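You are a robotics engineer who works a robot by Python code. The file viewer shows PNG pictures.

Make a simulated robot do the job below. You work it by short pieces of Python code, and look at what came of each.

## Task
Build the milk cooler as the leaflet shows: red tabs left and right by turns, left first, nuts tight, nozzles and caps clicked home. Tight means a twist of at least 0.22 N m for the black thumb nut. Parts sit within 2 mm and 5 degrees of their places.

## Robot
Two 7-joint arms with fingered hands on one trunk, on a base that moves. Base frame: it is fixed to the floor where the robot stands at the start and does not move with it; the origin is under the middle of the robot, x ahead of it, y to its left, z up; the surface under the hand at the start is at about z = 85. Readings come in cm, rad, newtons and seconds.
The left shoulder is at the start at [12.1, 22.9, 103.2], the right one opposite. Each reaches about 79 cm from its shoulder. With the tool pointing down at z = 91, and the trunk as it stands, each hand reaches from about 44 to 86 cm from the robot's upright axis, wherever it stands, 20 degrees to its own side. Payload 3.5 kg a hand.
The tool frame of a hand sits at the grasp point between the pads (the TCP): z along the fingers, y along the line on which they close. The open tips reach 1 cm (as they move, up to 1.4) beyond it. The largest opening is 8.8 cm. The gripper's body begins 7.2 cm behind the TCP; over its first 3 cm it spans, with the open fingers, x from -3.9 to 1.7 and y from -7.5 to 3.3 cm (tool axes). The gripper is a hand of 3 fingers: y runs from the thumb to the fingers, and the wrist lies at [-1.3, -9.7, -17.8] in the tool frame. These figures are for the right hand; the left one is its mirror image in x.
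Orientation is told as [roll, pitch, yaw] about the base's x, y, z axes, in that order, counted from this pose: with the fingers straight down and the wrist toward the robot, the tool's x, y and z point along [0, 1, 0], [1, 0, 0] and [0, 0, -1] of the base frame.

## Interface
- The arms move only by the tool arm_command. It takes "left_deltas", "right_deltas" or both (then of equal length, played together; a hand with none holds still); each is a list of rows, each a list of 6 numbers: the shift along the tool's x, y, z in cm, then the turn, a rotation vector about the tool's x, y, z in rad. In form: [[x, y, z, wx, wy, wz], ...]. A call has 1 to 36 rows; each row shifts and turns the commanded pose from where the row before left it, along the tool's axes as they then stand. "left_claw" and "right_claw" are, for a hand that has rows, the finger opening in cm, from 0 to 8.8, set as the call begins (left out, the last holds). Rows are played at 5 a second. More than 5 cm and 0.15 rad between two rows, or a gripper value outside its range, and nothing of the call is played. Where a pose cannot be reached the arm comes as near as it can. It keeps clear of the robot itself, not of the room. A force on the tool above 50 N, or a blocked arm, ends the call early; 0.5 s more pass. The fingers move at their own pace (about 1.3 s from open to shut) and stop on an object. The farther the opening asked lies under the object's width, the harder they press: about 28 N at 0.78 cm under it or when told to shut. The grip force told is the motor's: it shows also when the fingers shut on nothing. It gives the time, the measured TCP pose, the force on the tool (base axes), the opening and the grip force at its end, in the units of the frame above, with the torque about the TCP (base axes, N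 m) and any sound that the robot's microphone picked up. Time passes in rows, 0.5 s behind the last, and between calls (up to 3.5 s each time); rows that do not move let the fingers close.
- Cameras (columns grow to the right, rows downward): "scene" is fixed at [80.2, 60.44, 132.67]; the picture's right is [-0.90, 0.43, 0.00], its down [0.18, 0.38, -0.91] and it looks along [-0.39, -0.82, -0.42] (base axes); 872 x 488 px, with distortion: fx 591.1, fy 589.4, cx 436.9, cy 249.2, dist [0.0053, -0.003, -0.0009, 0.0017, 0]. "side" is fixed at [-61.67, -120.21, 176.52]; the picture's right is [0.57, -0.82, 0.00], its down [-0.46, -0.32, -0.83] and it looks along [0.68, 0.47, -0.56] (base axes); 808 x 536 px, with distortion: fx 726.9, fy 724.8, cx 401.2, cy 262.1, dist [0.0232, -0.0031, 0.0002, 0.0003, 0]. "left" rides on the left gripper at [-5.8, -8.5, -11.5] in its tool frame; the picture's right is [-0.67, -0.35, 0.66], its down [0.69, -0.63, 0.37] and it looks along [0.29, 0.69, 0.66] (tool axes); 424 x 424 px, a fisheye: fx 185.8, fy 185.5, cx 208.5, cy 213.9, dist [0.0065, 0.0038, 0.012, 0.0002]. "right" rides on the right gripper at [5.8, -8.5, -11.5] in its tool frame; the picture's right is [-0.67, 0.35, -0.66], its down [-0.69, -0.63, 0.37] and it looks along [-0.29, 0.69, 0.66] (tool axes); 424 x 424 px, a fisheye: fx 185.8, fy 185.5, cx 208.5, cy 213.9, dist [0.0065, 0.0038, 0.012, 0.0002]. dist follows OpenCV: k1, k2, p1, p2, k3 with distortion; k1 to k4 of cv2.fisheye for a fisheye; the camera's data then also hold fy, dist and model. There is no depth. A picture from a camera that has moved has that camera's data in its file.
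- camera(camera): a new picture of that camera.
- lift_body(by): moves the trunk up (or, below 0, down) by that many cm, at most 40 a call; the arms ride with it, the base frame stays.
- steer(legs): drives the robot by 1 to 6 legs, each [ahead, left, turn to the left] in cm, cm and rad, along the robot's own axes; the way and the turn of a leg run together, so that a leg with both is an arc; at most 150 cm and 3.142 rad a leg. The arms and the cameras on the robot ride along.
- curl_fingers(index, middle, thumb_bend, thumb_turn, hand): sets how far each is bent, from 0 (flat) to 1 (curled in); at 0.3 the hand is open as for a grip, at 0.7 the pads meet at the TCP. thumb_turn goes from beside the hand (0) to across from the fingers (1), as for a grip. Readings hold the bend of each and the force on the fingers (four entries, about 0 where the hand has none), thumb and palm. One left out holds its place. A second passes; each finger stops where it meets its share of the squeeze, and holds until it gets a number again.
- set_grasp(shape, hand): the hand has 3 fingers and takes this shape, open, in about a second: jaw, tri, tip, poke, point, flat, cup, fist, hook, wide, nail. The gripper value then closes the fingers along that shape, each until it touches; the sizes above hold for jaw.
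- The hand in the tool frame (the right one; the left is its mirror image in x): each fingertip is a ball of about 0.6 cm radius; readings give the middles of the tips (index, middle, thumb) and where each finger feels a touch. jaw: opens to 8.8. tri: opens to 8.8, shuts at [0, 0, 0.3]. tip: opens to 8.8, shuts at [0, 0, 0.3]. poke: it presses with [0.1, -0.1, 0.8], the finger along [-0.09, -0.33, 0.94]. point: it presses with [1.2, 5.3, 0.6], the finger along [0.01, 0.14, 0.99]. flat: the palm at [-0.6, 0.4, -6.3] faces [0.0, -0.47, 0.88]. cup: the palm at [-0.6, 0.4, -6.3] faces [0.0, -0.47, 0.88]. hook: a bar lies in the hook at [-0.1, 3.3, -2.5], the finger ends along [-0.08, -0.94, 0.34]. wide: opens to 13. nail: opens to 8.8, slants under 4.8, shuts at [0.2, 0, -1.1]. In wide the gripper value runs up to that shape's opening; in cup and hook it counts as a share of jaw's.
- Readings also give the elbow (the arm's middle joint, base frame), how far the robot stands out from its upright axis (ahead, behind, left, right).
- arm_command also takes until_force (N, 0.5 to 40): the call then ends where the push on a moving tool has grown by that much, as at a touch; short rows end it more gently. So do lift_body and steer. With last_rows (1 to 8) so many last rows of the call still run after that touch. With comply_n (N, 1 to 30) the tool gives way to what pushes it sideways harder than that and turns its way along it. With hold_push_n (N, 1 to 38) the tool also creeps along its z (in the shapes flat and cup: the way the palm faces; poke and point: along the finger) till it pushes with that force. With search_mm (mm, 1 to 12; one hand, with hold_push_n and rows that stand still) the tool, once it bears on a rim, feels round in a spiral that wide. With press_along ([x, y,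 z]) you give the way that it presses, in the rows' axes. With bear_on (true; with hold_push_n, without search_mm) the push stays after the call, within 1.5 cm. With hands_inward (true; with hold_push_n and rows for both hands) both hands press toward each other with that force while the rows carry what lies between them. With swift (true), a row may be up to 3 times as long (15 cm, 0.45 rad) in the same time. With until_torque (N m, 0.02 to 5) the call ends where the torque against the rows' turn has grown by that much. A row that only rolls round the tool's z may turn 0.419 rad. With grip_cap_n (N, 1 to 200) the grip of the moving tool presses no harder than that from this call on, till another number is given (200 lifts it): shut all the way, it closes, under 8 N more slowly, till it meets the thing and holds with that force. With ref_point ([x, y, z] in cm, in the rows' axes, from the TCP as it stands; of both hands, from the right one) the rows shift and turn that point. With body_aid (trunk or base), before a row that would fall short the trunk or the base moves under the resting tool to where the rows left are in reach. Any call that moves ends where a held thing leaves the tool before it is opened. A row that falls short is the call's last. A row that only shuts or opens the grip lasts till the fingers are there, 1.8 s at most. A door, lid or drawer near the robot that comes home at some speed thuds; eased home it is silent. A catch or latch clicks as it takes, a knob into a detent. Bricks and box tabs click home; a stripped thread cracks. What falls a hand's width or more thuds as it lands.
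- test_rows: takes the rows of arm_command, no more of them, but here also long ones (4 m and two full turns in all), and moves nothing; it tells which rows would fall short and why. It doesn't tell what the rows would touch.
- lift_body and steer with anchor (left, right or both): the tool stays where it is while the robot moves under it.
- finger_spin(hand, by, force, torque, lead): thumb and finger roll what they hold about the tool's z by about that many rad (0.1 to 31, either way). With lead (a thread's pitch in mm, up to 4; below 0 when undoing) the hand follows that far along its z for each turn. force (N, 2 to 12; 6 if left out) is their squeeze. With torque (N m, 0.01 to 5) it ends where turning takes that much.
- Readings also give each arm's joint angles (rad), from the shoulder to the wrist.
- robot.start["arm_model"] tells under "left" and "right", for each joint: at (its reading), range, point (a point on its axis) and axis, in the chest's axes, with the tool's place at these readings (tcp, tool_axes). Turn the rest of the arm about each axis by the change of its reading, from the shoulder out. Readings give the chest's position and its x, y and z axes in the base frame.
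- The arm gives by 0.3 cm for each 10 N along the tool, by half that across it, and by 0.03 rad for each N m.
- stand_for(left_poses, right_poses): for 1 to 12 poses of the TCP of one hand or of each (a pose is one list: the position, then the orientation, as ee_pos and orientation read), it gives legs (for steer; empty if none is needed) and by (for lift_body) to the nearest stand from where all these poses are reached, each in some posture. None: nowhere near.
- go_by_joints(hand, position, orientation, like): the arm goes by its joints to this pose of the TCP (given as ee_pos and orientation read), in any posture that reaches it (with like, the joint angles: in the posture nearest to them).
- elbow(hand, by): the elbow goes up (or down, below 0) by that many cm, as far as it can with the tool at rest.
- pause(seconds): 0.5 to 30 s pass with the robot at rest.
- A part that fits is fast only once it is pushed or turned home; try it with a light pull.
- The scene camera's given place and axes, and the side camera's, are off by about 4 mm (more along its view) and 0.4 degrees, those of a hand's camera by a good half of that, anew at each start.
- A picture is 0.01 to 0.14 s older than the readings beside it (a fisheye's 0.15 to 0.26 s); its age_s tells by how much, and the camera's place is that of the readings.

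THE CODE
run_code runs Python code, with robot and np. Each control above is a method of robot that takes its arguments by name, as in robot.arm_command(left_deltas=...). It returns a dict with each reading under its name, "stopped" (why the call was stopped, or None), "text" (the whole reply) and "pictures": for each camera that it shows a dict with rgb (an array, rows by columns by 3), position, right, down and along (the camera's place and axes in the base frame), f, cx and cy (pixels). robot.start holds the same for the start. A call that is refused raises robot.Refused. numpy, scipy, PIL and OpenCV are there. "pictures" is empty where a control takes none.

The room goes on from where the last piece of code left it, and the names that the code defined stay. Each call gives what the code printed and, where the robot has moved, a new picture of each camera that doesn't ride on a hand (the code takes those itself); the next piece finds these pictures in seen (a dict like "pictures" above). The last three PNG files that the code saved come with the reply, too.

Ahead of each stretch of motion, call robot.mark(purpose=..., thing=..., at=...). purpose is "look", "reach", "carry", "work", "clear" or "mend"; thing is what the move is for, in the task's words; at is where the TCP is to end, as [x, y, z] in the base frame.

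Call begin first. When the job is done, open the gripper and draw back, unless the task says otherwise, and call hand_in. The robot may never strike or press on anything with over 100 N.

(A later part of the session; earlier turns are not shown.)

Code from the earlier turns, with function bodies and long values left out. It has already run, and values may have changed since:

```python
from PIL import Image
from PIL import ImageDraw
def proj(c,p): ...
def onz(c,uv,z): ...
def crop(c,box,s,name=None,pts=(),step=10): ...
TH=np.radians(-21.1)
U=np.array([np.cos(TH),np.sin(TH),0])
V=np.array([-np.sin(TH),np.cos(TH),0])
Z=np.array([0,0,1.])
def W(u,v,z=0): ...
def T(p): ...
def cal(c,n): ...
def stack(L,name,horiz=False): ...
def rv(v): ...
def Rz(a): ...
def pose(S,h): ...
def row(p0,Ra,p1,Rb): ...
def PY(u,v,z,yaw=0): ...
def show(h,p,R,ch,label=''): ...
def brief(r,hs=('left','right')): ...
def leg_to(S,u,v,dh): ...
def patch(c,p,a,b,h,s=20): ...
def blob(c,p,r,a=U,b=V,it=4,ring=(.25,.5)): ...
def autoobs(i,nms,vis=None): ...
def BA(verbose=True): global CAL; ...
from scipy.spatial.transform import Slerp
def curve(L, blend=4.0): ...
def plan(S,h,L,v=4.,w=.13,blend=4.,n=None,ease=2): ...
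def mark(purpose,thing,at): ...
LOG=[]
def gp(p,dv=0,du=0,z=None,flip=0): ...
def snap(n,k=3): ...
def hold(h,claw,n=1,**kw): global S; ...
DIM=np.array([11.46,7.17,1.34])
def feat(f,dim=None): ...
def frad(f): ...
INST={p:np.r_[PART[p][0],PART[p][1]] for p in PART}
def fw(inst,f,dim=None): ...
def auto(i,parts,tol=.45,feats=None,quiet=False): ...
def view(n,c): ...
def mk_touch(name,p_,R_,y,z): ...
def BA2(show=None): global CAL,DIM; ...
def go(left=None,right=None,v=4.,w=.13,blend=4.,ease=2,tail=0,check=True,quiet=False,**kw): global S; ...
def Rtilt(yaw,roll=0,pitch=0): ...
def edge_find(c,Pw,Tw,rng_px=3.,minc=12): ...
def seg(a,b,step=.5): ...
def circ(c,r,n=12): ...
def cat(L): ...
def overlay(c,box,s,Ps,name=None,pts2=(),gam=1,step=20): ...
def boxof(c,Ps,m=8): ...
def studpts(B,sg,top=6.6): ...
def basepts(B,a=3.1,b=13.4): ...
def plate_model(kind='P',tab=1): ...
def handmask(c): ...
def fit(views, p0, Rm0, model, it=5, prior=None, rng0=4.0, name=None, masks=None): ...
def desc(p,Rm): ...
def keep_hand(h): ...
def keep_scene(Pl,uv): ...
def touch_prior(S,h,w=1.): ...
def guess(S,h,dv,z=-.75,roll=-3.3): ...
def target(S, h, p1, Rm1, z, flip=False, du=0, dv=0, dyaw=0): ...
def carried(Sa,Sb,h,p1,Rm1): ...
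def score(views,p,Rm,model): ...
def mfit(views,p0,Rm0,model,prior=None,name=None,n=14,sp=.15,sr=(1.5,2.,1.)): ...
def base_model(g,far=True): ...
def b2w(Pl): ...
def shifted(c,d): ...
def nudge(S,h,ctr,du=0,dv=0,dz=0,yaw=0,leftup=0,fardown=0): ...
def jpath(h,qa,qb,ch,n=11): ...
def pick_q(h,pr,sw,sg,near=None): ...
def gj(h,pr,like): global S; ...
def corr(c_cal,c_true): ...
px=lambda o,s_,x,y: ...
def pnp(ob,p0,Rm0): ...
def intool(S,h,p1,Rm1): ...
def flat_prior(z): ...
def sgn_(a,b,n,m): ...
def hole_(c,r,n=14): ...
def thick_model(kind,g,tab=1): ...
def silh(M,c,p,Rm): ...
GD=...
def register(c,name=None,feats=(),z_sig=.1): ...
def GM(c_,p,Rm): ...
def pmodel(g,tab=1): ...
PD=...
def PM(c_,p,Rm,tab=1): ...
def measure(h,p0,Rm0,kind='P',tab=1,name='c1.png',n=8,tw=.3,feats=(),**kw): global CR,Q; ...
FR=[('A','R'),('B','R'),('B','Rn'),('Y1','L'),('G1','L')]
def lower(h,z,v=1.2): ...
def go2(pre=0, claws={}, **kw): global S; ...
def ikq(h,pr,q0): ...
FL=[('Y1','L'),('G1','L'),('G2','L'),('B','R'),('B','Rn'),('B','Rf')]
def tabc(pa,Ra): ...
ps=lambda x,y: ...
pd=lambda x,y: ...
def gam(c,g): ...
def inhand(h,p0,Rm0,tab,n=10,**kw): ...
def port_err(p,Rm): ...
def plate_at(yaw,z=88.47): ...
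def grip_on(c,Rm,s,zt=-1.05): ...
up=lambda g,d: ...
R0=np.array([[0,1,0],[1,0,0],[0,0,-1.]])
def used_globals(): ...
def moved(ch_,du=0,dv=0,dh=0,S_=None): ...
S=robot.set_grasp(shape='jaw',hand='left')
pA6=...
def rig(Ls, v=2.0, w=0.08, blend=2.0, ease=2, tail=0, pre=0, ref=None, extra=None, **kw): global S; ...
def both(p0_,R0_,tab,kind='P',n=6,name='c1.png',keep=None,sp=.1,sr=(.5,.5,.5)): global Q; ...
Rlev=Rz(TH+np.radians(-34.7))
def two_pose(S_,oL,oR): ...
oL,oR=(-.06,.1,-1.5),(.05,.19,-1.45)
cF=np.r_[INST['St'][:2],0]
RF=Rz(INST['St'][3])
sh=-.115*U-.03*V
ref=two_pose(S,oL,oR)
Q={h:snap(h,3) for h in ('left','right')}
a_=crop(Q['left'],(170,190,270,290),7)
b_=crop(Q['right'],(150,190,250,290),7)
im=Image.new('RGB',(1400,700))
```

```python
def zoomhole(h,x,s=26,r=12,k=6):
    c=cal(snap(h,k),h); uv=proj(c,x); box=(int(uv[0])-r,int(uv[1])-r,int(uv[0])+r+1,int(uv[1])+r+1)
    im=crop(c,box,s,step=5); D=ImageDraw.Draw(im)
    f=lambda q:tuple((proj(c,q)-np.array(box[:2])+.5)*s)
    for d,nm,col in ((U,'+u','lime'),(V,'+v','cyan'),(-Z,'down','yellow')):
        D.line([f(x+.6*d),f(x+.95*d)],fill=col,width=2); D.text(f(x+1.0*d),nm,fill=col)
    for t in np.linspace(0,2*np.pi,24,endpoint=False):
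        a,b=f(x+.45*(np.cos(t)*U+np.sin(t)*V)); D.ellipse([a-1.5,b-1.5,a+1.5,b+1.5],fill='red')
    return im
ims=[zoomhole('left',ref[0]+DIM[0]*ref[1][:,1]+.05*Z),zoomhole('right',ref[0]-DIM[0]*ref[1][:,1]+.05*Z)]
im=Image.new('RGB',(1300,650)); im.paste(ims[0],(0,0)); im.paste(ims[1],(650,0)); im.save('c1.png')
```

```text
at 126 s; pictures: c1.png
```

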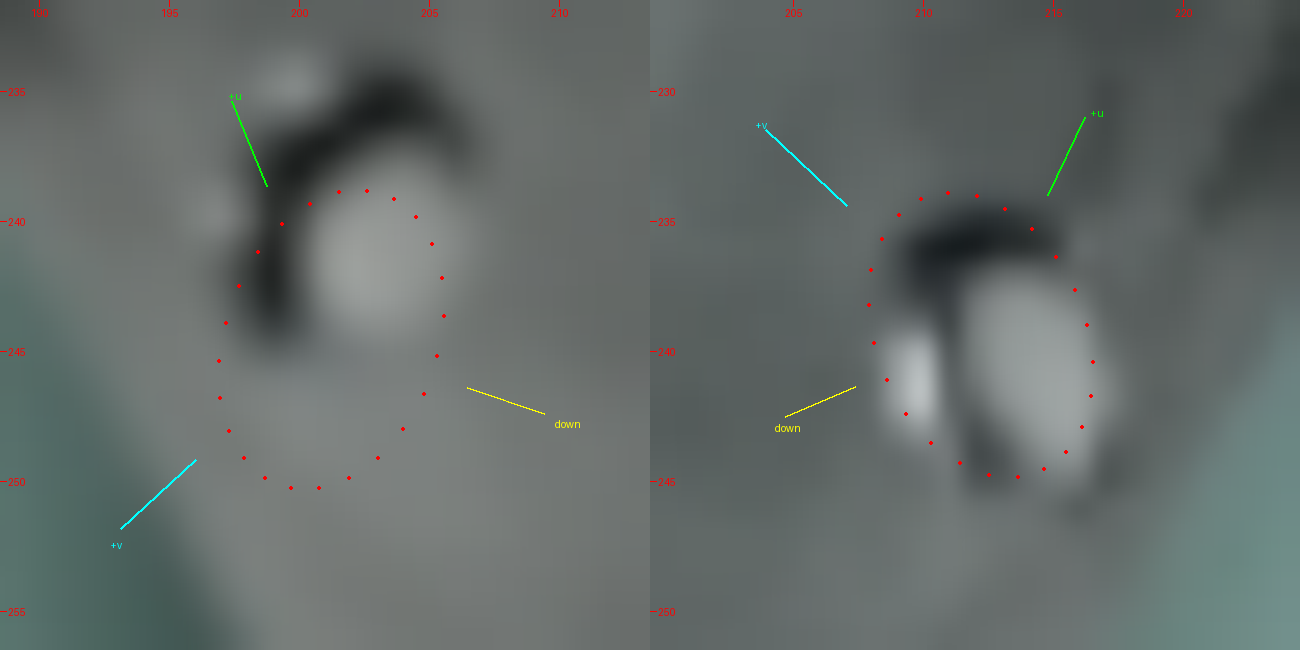

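```python
sh=-.07*U
rig([(ref[0]+sh,ref[1]),(ref[0]+sh-1.2*Z,ref[1])],v=.35,blend=.05,ease=1,ref=ref,extra={'left':-.04*U-.1*Z},tail=2,until_force=4)
ref=two_pose(S,oL,oR); desc(*ref)
Q={h:snap(h,3) for h in ('left','right')}
a_=crop(Q['left'],(170,190,270,290),7); b_=crop(Q['right'],(150,190,250,290),7); im=Image.new('RGB',(1400,700)); im.paste(a_,(0,0)); im.paste(b_,(700,0)); im.save('c1.png')
```

```text
rows 5
t 127.8 stopped None
left T [-0.23 11.46 91.88] rp [0.013 0.003] yaw 1.62 F [0.4, 1.0, -1.2] M [0.01, 0.01, 0.07] gap 3.86 gf 13.0 ff [11.8, 1.9, 0.0, 0.0, 13.7, 0.0]
    q [2.089, 0.813, -2.162, 1.925, -2.412, 0.974, -1.506] elb [-20.  32. 129.] tips [[-0.49, 2.61, 0.32], [0.94, 2.05, 0.26], [-0.13, -2.55, 0.18]]
right T [ -0.27 -11.64  91.81] rp [0.016 0.001] yaw 0.07 F [-1.2, -0.3, -2.2] M [-0.01, -0.03, 0.04] gap 3.97 gf 14.0 ff [13.6, 1.2, 0.0, 0.0, 15.6, 0.0]
    q [2.08, 0.84, -2.159, 1.936, 1.204, -0.93, 2.133] elb [-20. -33. 129.] tips [[0.49, 2.74, 0.17], [-0.94, 2.21, 0.1], [-0.02, -2.41, 0.18]]
{'left_mean force': [0.32, 0.35, -0.99], 'left_touch': [[-0.74, 2.97, -1.47], [0.94, 3.03, -1.48], [-0.14, -2.82, -1.52]], 'right_mean force': [-0.41, -0.73, -1.1], 'right_touch': [[0.61, 3.09, -1.41], [-0.89, 3.06, -1.39], [-0.05, -2.73, -1.55]], "left joints allow a turn about the tool's z of": [0.873, -5.061], "right joints allow a turn about the tool's z of": [1.571, -0.873]}
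span 22.99
centre [-0.1   -0.115 93.32 ] holes [-0.123 11.371 93.379] [ -0.077 -11.602  93.26 ] yaw 0.11  left-up 0.29  far-down -0.00
at 128 s; pictures: scene, side, c1.png
```

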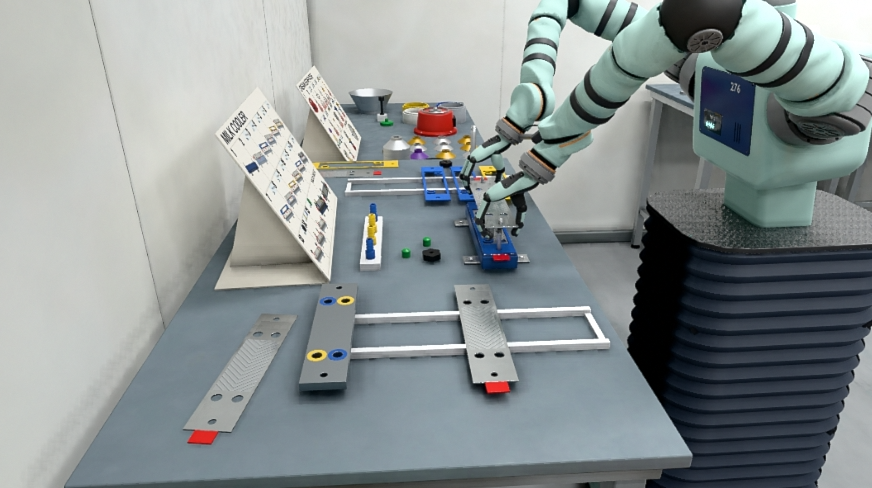

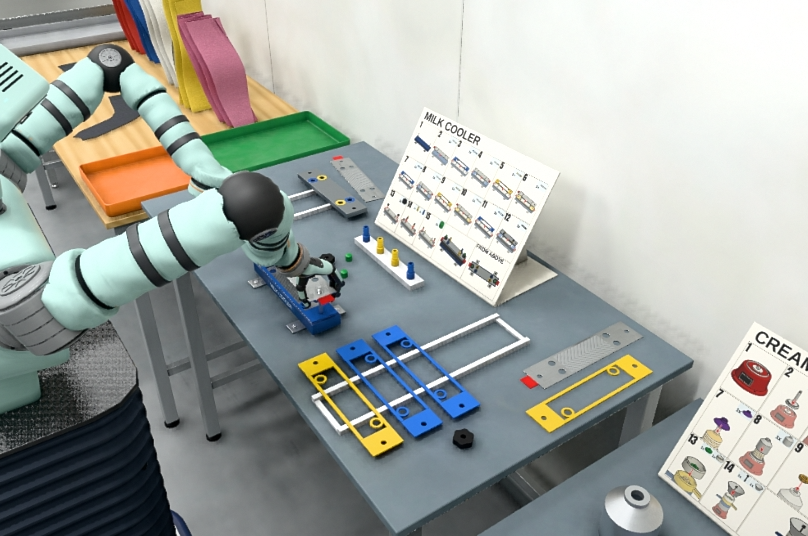

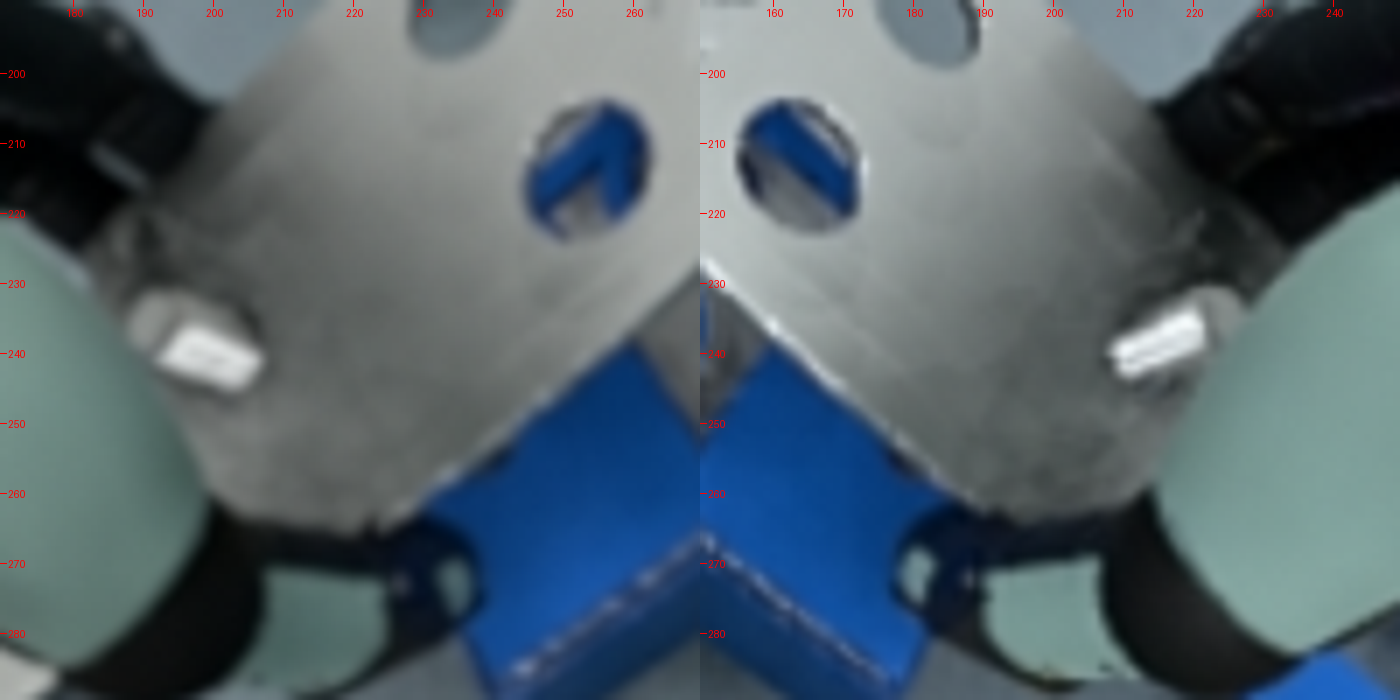

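```python
mark('carry','second plate (tab right)',pose(S,'left')[0]-2.3*Z)
rig([(ref[0]-2.3*Z+.04*U,ref[1])],v=.9,ease=1,ref=ref,until_force=5)
if not S['stopped']:
    mark('clear','second plate (tab right)',W(0,16,93))
    S=robot.arm_command(left_deltas=[[0.]*6]*2,right_deltas=[[0.]*6]*2,left_claw=7.2,right_claw=6.4); LOG.append(S); brief(S)
    Q={h:snap(h,2) for h in ('left','right')}
    a_=Image.fromarray(Q['left']['rgb']).resize((750,750),Image.BICUBIC); b_=Image.fromarray(Q['right']['rgb']).resize((750,750),Image.BICUBIC); im=Image.new('RGB',(1500,750)); im.paste(a_,(0,0)); im.paste(b_,(750,0)); im.save('c1.png')
```

```text
rows 4
t 129.3 stopped None
left T [-0.23 11.43 89.58] rp [0.012 0.004] yaw 1.73 F [-0.4, 0.3, -0.9] M [0.0, 0.03, 0.04] gap 3.83 gf 11.3 ff [11.6, 2.1, 0.0, 0.1, 13.8, 0.1]
    q [2.035, 0.787, -2.166, 1.904, -2.477, 0.976, -1.461] elb [-19.  31. 127.] tips [[-0.49, 2.61, 0.32], [0.94, 2.05, 0.26], [0.02, -2.51, 0.22]]
right T [ -0.21 -11.66  89.58] rp [0.016 0.001] yaw 0.07 F [-0.8, -0.2, -0.7] M [0.0, 0.0, 0.01] gap 3.97 gf 14.3 ff [13.5, 1.2, 0.0, 0.0, 15.6, 0.0]
    q [2.018, 0.815, -2.152, 1.915, 1.138, -0.942, 2.18] elb [-19. -33. 127.] tips [[0.49, 2.74, 0.17], [-0.94, 2.21, 0.1], [-0.02, -2.41, 0.18]]
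{'left_touch': [[-0.71, 2.95, -1.51], [0.99, 3.11, -1.52], [0.0, -2.85, -1.48]], 'right_touch': [[0.61, 3.07, -1.44], [-0.86, 3.17, -1.43], [-0.01, -2.64, -1.46]], "left joints allow a turn about the tool's z of": [3.84, -5.061], "right joints allow a turn about the tool's z of": [1.745, -6.283]}
t 131.0 stopped None
left T [-0.25 11.42 89.59] rp [0.013 0.002] yaw 1.62 F [-0.5, 0.1, -0.4] M [0.01, -0.02, -0.02] gap 7.31 gf 0.1 ff [0.0, 0.1, 0.0, 0.1, 0.1, 0.0]
    q [2.035, 0.787, -2.166, 1.902, -2.477, 0.974, -1.463] elb [-19.  31. 127.] tips [[-0.45, 4.17, 0.28], [0.99, 4.18, 0.25], [-0.01, -4.26, 0.29]]
right T [ -0.22 -11.64  89.58] rp [0.014 0.001] yaw 0.07 F [-0.1, 0.4, 0.3] M [0.01, -0.02, 0.03] gap 6.36 gf 0.0 ff [0.1, 0.1, 0.0, 0.0, 0.0, 0.1]
    q [2.016, 0.815, -2.152, 1.913, 1.14, -0.941, 2.178] elb [-19. -33. 127.] tips [[0.42, 3.78, 0.43], [-0.87, 3.83, 0.31], [-0.09, -3.95, 0.25]]
{'left_mean force': [0.0, -0.03, -0.58], 'right_mean force': [-0.19, -0.39, -0.85], "left joints allow a turn about the tool's z of": [3.84, -5.061], "right joints allow a turn about the tool's z of": [1.745, -6.283]}
at 131 s; pictures: scene, side, c1.png
```

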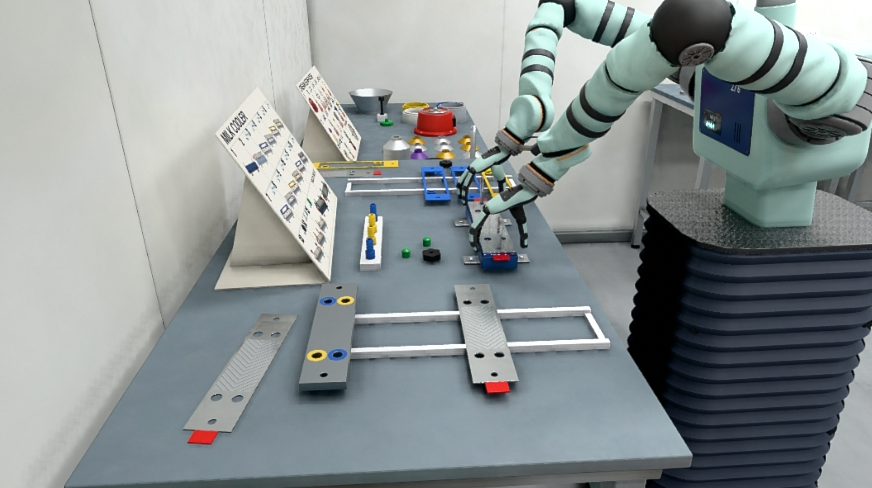

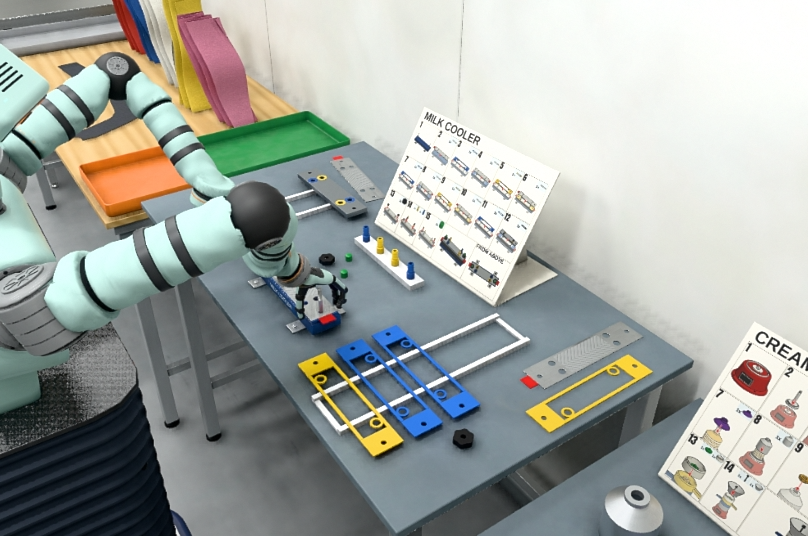

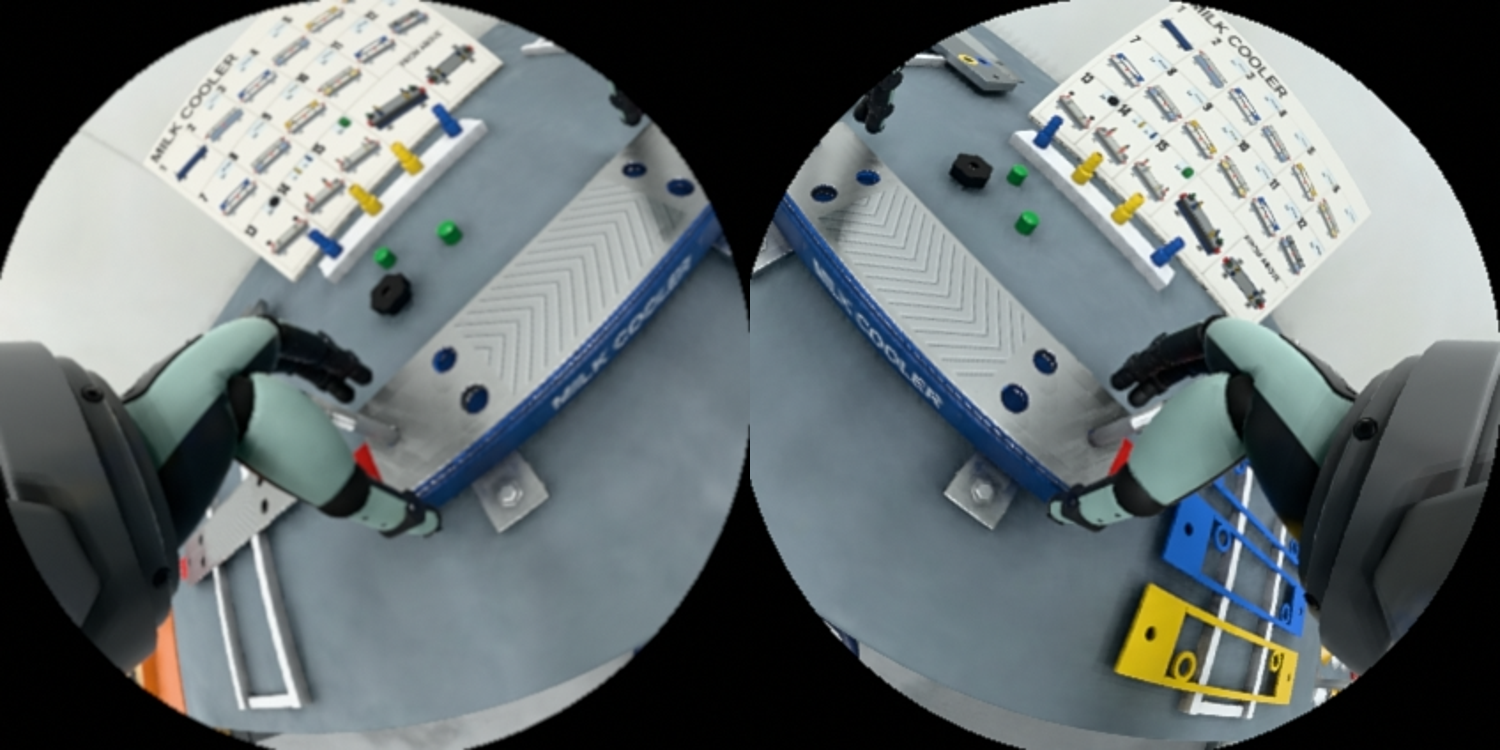

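```python
gY=(W(-7.12,-33.32,86.2),Rtilt(-.15,-3)); gB=(W(5.9,33.45,86.0),Rtilt(-.16,0))
mark('reach','yellow gasket',gY[0])
go(left=[PY(-.1,16,93.5),PY(4.5,29,94),up(gB,3.6)],right=[PY(-.2,-16,93.5),(W(-6,-29,94),gY[1]),up(gY,3.2)],v=3.5,blend=4,tail=2)
print(INST.keys(), FR, FL); print(GD,PD,DIM)
```

```text
rows 10
t 133.9 stopped None
left T [ 6.05 33.46 89.6 ] rp [ 0.    -0.002] yaw 0.02 F [0.4, -0.8, 0.8] M [-0.03, 0.01, -0.01] gap 7.31 gf 0.0 ff [0.0, 0.1, 0.1, 0.0, 0.0, 0.1]
    q [1.852, 1.26, -2.149, 1.632, -2.101, 0.539, -2.162] elb [-26.  44. 124.] tips [[-0.45, 4.17, 0.28], [0.99, 4.18, 0.25], [-0.04, -4.15, 0.26]]
right T [ -7.08 -33.29  89.34] rp [-0.004 -0.052] yaw -0.04 F [0.7, 0.3, 0.8] M [-0.01, 0.0, -0.01] gap 6.32 gf 0.1 ff [0.1, 0.0, 0.0, 0.0, 0.0, 0.1]
    q [1.84, 1.618, -2.168, 2.21, 0.782, -0.78, 1.752] elb [-35. -50. 124.] tips [[0.42, 3.78, 0.43], [-0.87, 3.83, 0.31], [-0.09, -3.95, 0.25]]
{'left_mean force': [-0.21, 0.13, -0.04], 'right_mean force': [-0.25, -0.24, -0.11], "left joints allow a turn about the tool's z of": [0.175, -2.443], "right joints allow a turn about the tool's z of": [1.047, -0.349]}
dict_keys(['A', 'B', 'C', 'D', 'E', 'T', 'G1', 'G2', 'G3', 'Y1', 'Y2', 'Ch', 'C2', 'St']) [('A', 'R'), ('B', 'R'), ('B', 'Rn'), ('Y1', 'L'), ('G1', 'L')] [('Y1', 'L'), ('G1', 'L'), ('G2', 'L'), ('B', 'R'), ('B', 'Rn'), ('B', 'Rf')]
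[ 2.903 12.985  2.29   8.969  0.022  0.455] [ 2.916 12.992  0.422  0.647  0.111] [11.487  7.198  1.344]
at 134 s; pictures: scene, side
```

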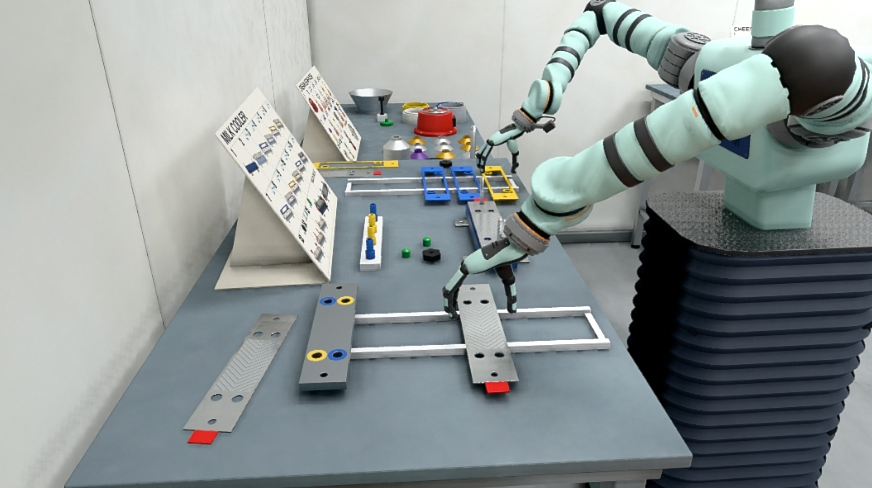

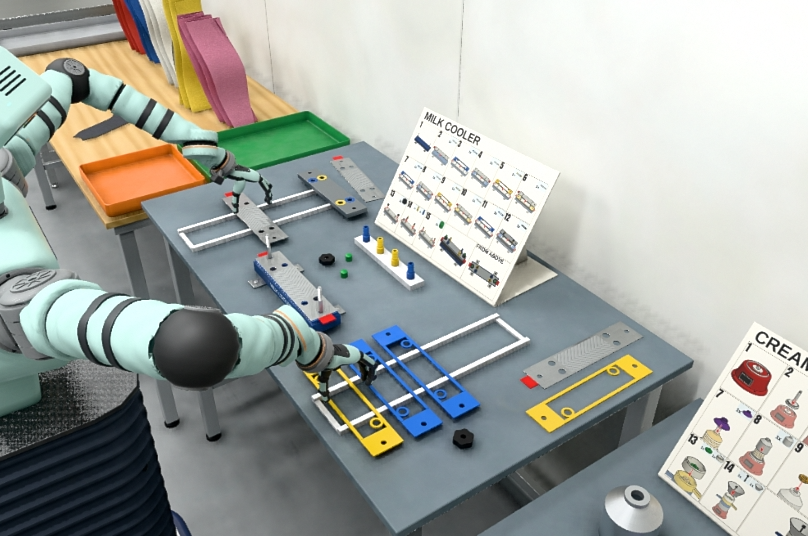

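```python
Q={h:snap(h,3) for h in ('left','right')}
cR=cal(Q['right'],'right'); cL=cal(Q['left'],'left')
p_,R_=W(-7.02,-33.22,86.42),Rz(TH+np.radians(-.15))
pY,RY=mfit([(cR,1,keep_hand('right'))],p_,R_,GM(cR,p_,R_),flat_prior(86.42),'c1.png',n=4,sp=.1,sr=(.1,.1,.3)); intool(S,'right',pY,RY)
p_,R_=W(5.98,33.4,86.29),Rz(TH+np.radians(-.15))
pB,RB=mfit([(cL,1,keep_hand('left'))],p_,R_,PM(cL,p_,R_,1),flat_prior(86.29),'c3.png',n=4,sp=.1,sr=(.1,.1,.3)); intool(S,'left',pB,RB)
crop(cR,(90,220,250,350),6,'c2.png',pts=[W(u_,v_,z_) for u_ in (-11,-12,-13) for v_ in (-30,-33.3) for z_ in (85,)])
```

```text
scores [80, 80, 80, 80]
centre [ -7.003 -33.289  86.416] holes [ -6.983 -21.802  86.434] [ -7.024 -44.776  86.399] yaw -0.10  left-up 0.09  far-down -0.09
fit 0.06 [82]
in tool: centre [ 0.014 -0.075  2.924] long axis [ 1.     0.001 -0.005] across [-0.001  0.999  0.05 ]
scores [150, 150, 150, 150]
centre [ 5.971 33.316 86.151] holes [ 5.999 44.803 86.146] [ 5.943 21.829 86.156] yaw -0.14  left-up -0.02  far-down 0.07
fit 0.09 [158]
in tool: centre [-0.145 -0.086  3.449] long axis [1.    0.003 0.   ] across [-0.003  1.     0.003]
at 134 s; pictures: c1.png, c3.png, c2.png
```

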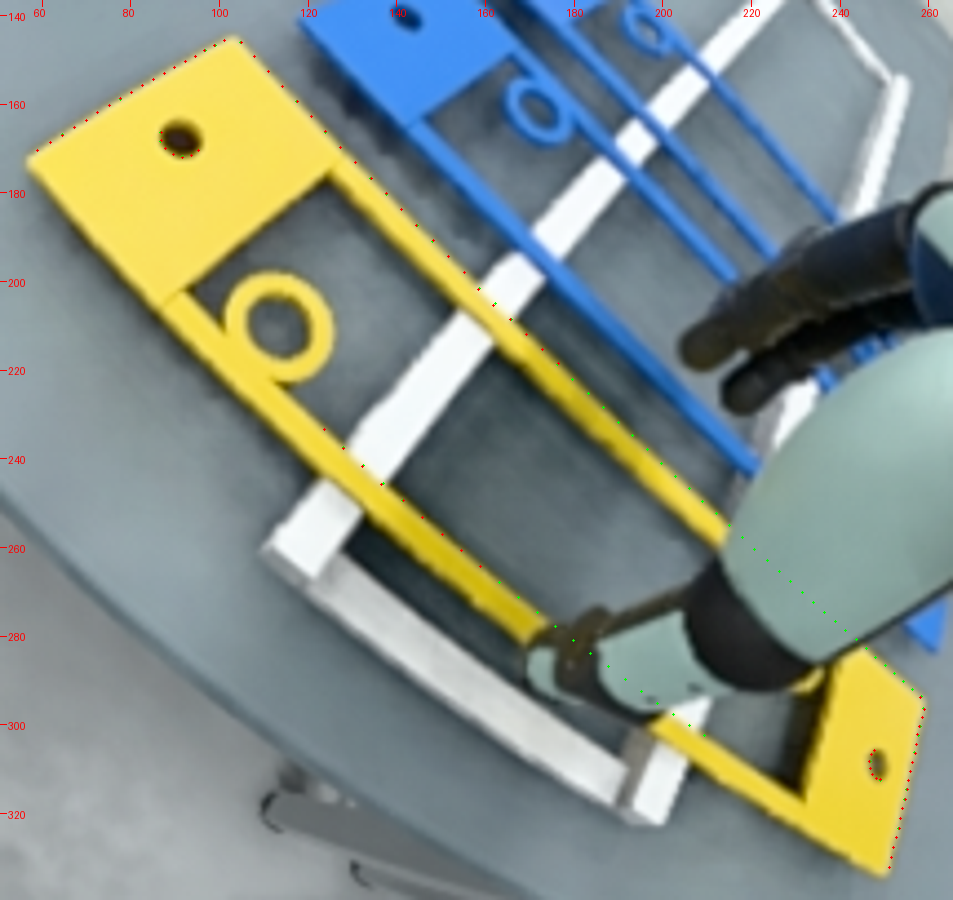

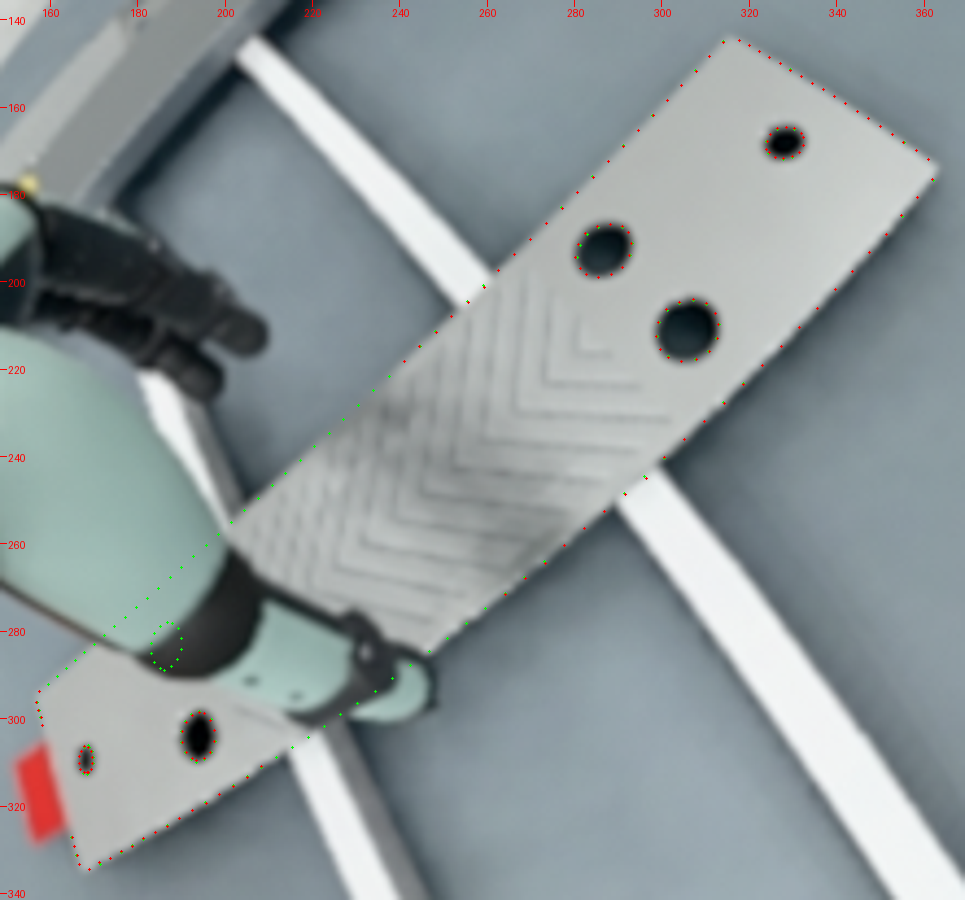

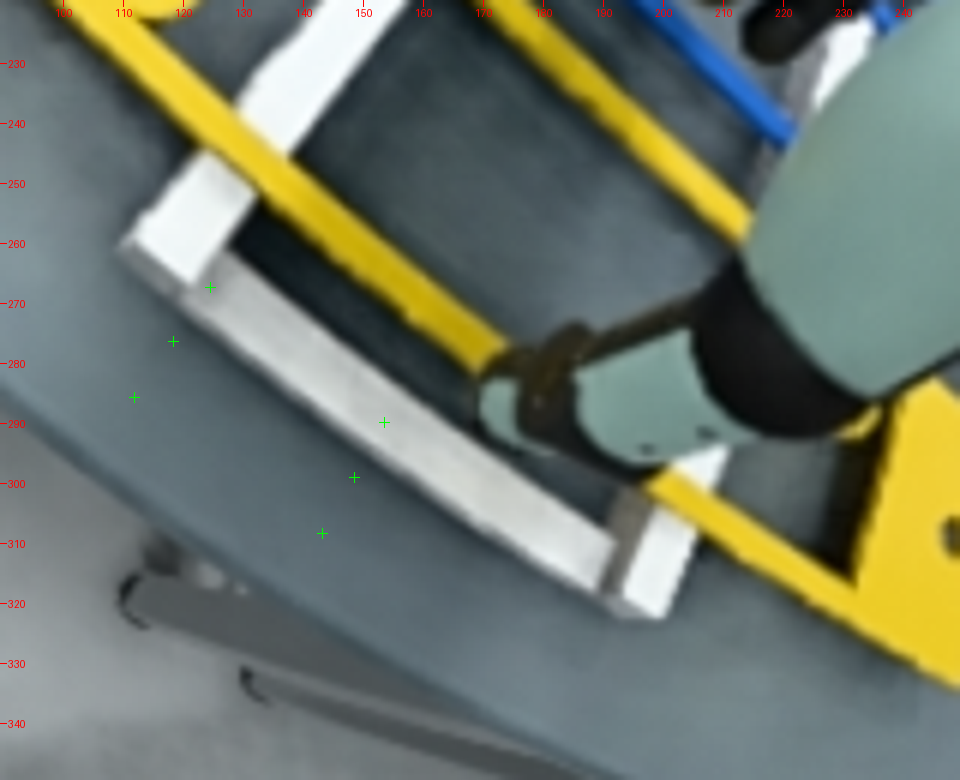

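```python
crop(cR,(180,290,215,330),22,'c1.png',step=5); crop(cR,(105,245,140,280),22,'c2.png',step=5)
for uv in ((193.3,318.7),(199.5,322),(111,258.5),(121,266.8),(197.5,302)): print(uv,T(onz(cR,uv,86.2)))
for z_ in (85.3,85.5,85.7):
    print(z_,[T(onz(cR,uv,z_)).round(2)[:2] for uv in ((189.3,318),(191.8,310),(128,261),(153.5,283),(149,291.5))])
```

```text
(193.3, 318.7) [-11.598 -37.611  86.2  ]
(199.5, 322) [-11.563 -38.42   86.2  ]
(111, 258.5) [-11.588 -28.531  86.2  ]
(121, 266.8) [-11.573 -29.546  86.2  ]
(197.5, 302) [ -9.9   -37.331  86.2  ]
85.3 [array([-11.46, -37.78]), array([-10.59, -37.68]), array([-10.45, -29.87]), array([-10.57, -32.85]), array([-11.48, -32.88])]
85.5 [array([-11.52, -37.64]), array([-10.66, -37.55]), array([-10.53, -29.84]), array([-10.64, -32.78]), array([-11.55, -32.81])]
85.7 [array([-11.58, -37.51]), array([-10.74, -37.42]), array([-10.6 , -29.81]), array([-10.72, -32.71]), array([-11.61, -32.74])]
at 134 s; pictures: c1.png, c2.png
```

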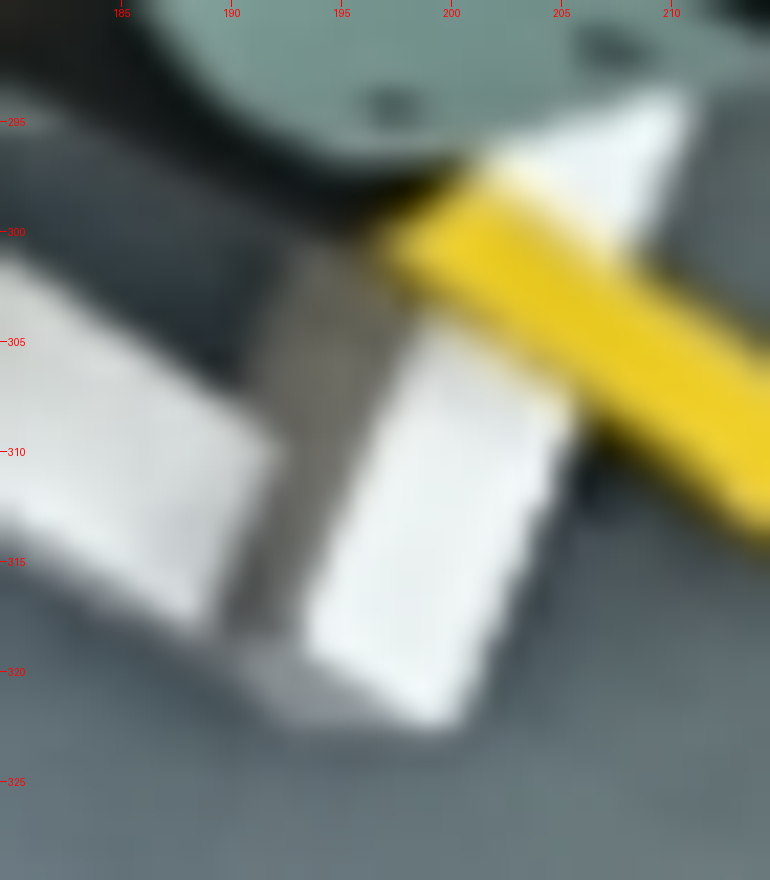

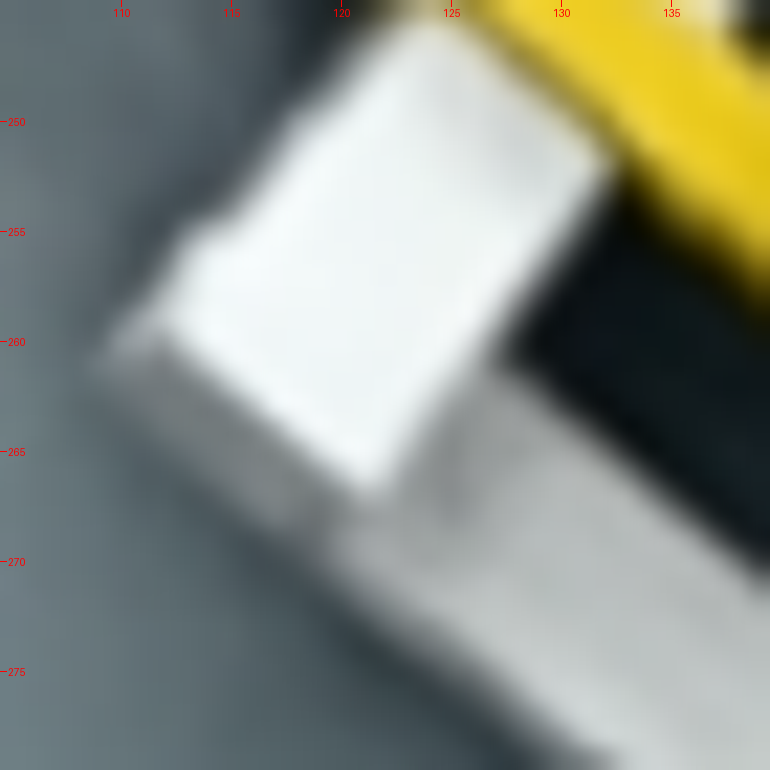

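```python
Rg=Rtilt(-.1,-1.5); vY=-33.40
mark('reach','yellow gasket',W(-6.35,vY,86.22))
go(right=[(W(-6.88,vY,88),Rg),(W(-6.88,vY,86.8),Rg)],v=1.2,blend=.5,ease=1,until_force=3)
if not S['stopped']:
    go(right=[(W(-6.42,vY,86.75),Rg),(W(-6.35,vY,86.22),Rg)],v=.35,blend=.2,ease=0,until_force=3,right_claw=5.9)
    hold('right',4.5,3,grip_cap_n=5)
    Q={'right':snap('right',2)}; Image.fromarray(Q['right']['rgb']).resize((1000,1000),Image.BICUBIC).save('c1.png')
```

```text
rows 4
t 135.3 stopped None
right T [ -6.73 -33.31  86.77] rp [-0.002 -0.029] yaw 0.13 F [0.2, -0.6, 0.5] M [0.01, -0.01, 0.0] gap 6.32 gf 0.0 ff [0.1, 0.0, 0.1, 0.0, 0.0, 0.1]
    q [1.761, 1.56, -2.15, 2.159, 0.724, -0.752, 1.799] elb [-33. -50. 123.] tips [[0.42, 3.78, 0.43], [-0.87, 3.83, 0.31], [-0.09, -3.95, 0.25]]
{"right joints allow a turn about the tool's z of": [1.047, -0.524]}
rows 3
t 136.2 stopped None
right T [ -6.41 -33.4   86.39] rp [ 0.   -0.03] yaw -0.04 F [-0.9, 0.7, 1.6] M [-0.03, -0.04, -0.05] gap 5.81 gf 0.2 ff [0.0, 1.4, 0.0, 0.1, 0.1, 0.0]
    q [1.742, 1.543, -2.142, 2.136, 0.709, -0.742, 1.81] elb [-33. -50. 123.] tips [[0.53, 3.59, 0.35], [-0.89, 3.43, 0.34], [-0.02, -3.59, 0.14]]
{'right_touch': [None, [-0.93, 4.55, 0.13], None], "right joints allow a turn about the tool's z of": [1.047, -0.524]}
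t 137.4 stopped None
right T [ -6.44 -33.58  86.12] rp [ 0.    -0.028] yaw -0.04 F [0.6, -0.3, 0.0] M [-0.02, -0.01, 0.02] gap 5.2 gf 5.1 ff [2.2, 1.9, 0.0, 0.0, 4.4, 0.0]
    q [1.738, 1.541, -2.142, 2.135, 0.707, -0.74, 1.81] elb [-33. -50. 123.] tips [[0.48, 3.38, 0.26], [-1.01, 3.23, 0.32], [0.11, -3.15, 0.23]]
{'left_mean force': [-0.16, -0.11, 0.05], 'right_mean force': [-0.09, 0.02, 0.3], 'right_touch': [[0.38, 2.98, -0.04], [-0.82, 2.97, -0.13], [0.0, -2.81, -0.08]], "right joints allow a turn about the tool's z of": [1.047, -0.524]}
at 137 s; pictures: scene, side, c1.png
```

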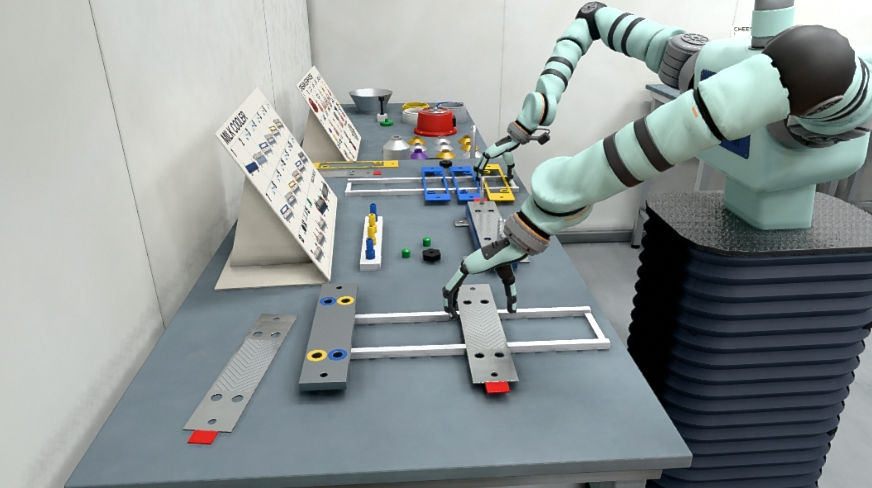

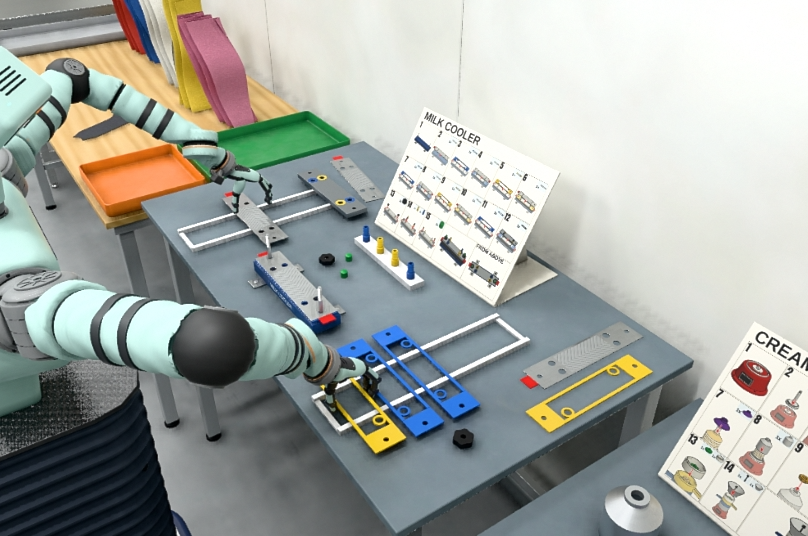

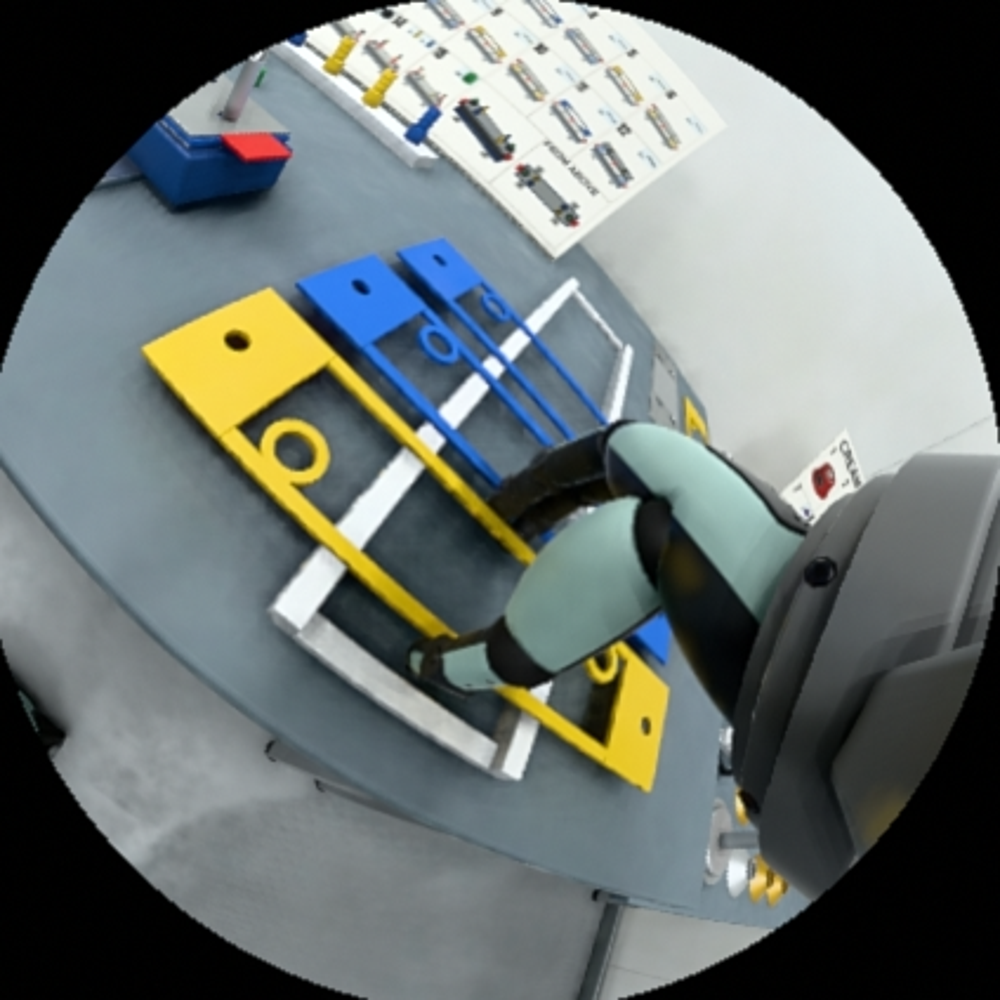

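```python
mark('carry','yellow gasket',W(0,0,95.5))
go(right=[up(pose(S,'right'),4)],v=1.,ease=2,tail=1,right_claw=3.7)
def inh(h,kind,tab=1,p_=None,R_=None,n=10,**kw):
    c=cal(snap(h,3),h)
    if p_ is None:
        p,R=pose(S,h); ts=S[h+'_touch']; f_=np.mean([t for t in ts[:2] if t is not None],0); t_=np.array(ts[2])
        roll=np.arctan2(f_[2]-t_[2],f_[1]-t_[1]); R_=R@rv([roll,0,0])@R0; p_=p+R@np.array([0,(f_[1]+t_[1])/2,(f_[2]+t_[2])/2])
    model=GM(c,p_,R_) if kind=='G' else TM(c,p_,R_) if kind=='T' else PM(c,p_,R_,tab)
    a,b=mfit([(c,1,keep_hand(h))],p_,R_,model,touch_prior(S,h,.3),'c1.png',n=n,**kw); intool(S,h,a,b); return a,b
pY,RY=inh('right','G',sr=(2,2,2))
```

```text
rows 7
t 139.1 stopped None
right T [ -6.45 -33.49  90.37] rp [ 0.004 -0.022] yaw -0.21 F [0.3, 0.6, 0.0] M [0.02, 0.02, 0.03] gap 5.03 gf 5.2 ff [3.4, 0.4, 0.1, 0.1, 3.8, 0.0]
    q [1.854, 1.628, -2.121, 2.183, 0.942, -0.784, 1.623] elb [-35. -50. 124.] tips [[0.48, 3.38, 0.26], [-0.98, 3.09, 0.38], [0.0, -3.18, 0.16]]
{'right_touch': [[0.64, 3.1, -0.11], [-0.93, 3.09, -0.47], [-0.01, -2.76, -0.04]], "right joints allow a turn about the tool's z of": [1.222, -0.349]}
scores [48, 33, 30, 28, 24, 17, 17, 11, 11, 11]
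centre [ -5.916 -30.341  89.584] holes [ -3.818 -19.851  85.399] [ -8.014 -40.831  93.769] yaw -11.31  left-up -21.37  far-down -14.11
fit 0.09 [59]
in tool: centre [3.144 0.502 0.81 ] long axis [0.912 0.171 0.372] across [-0.099  0.974 -0.206]
at 139 s; pictures: scene, side, c1.png
```

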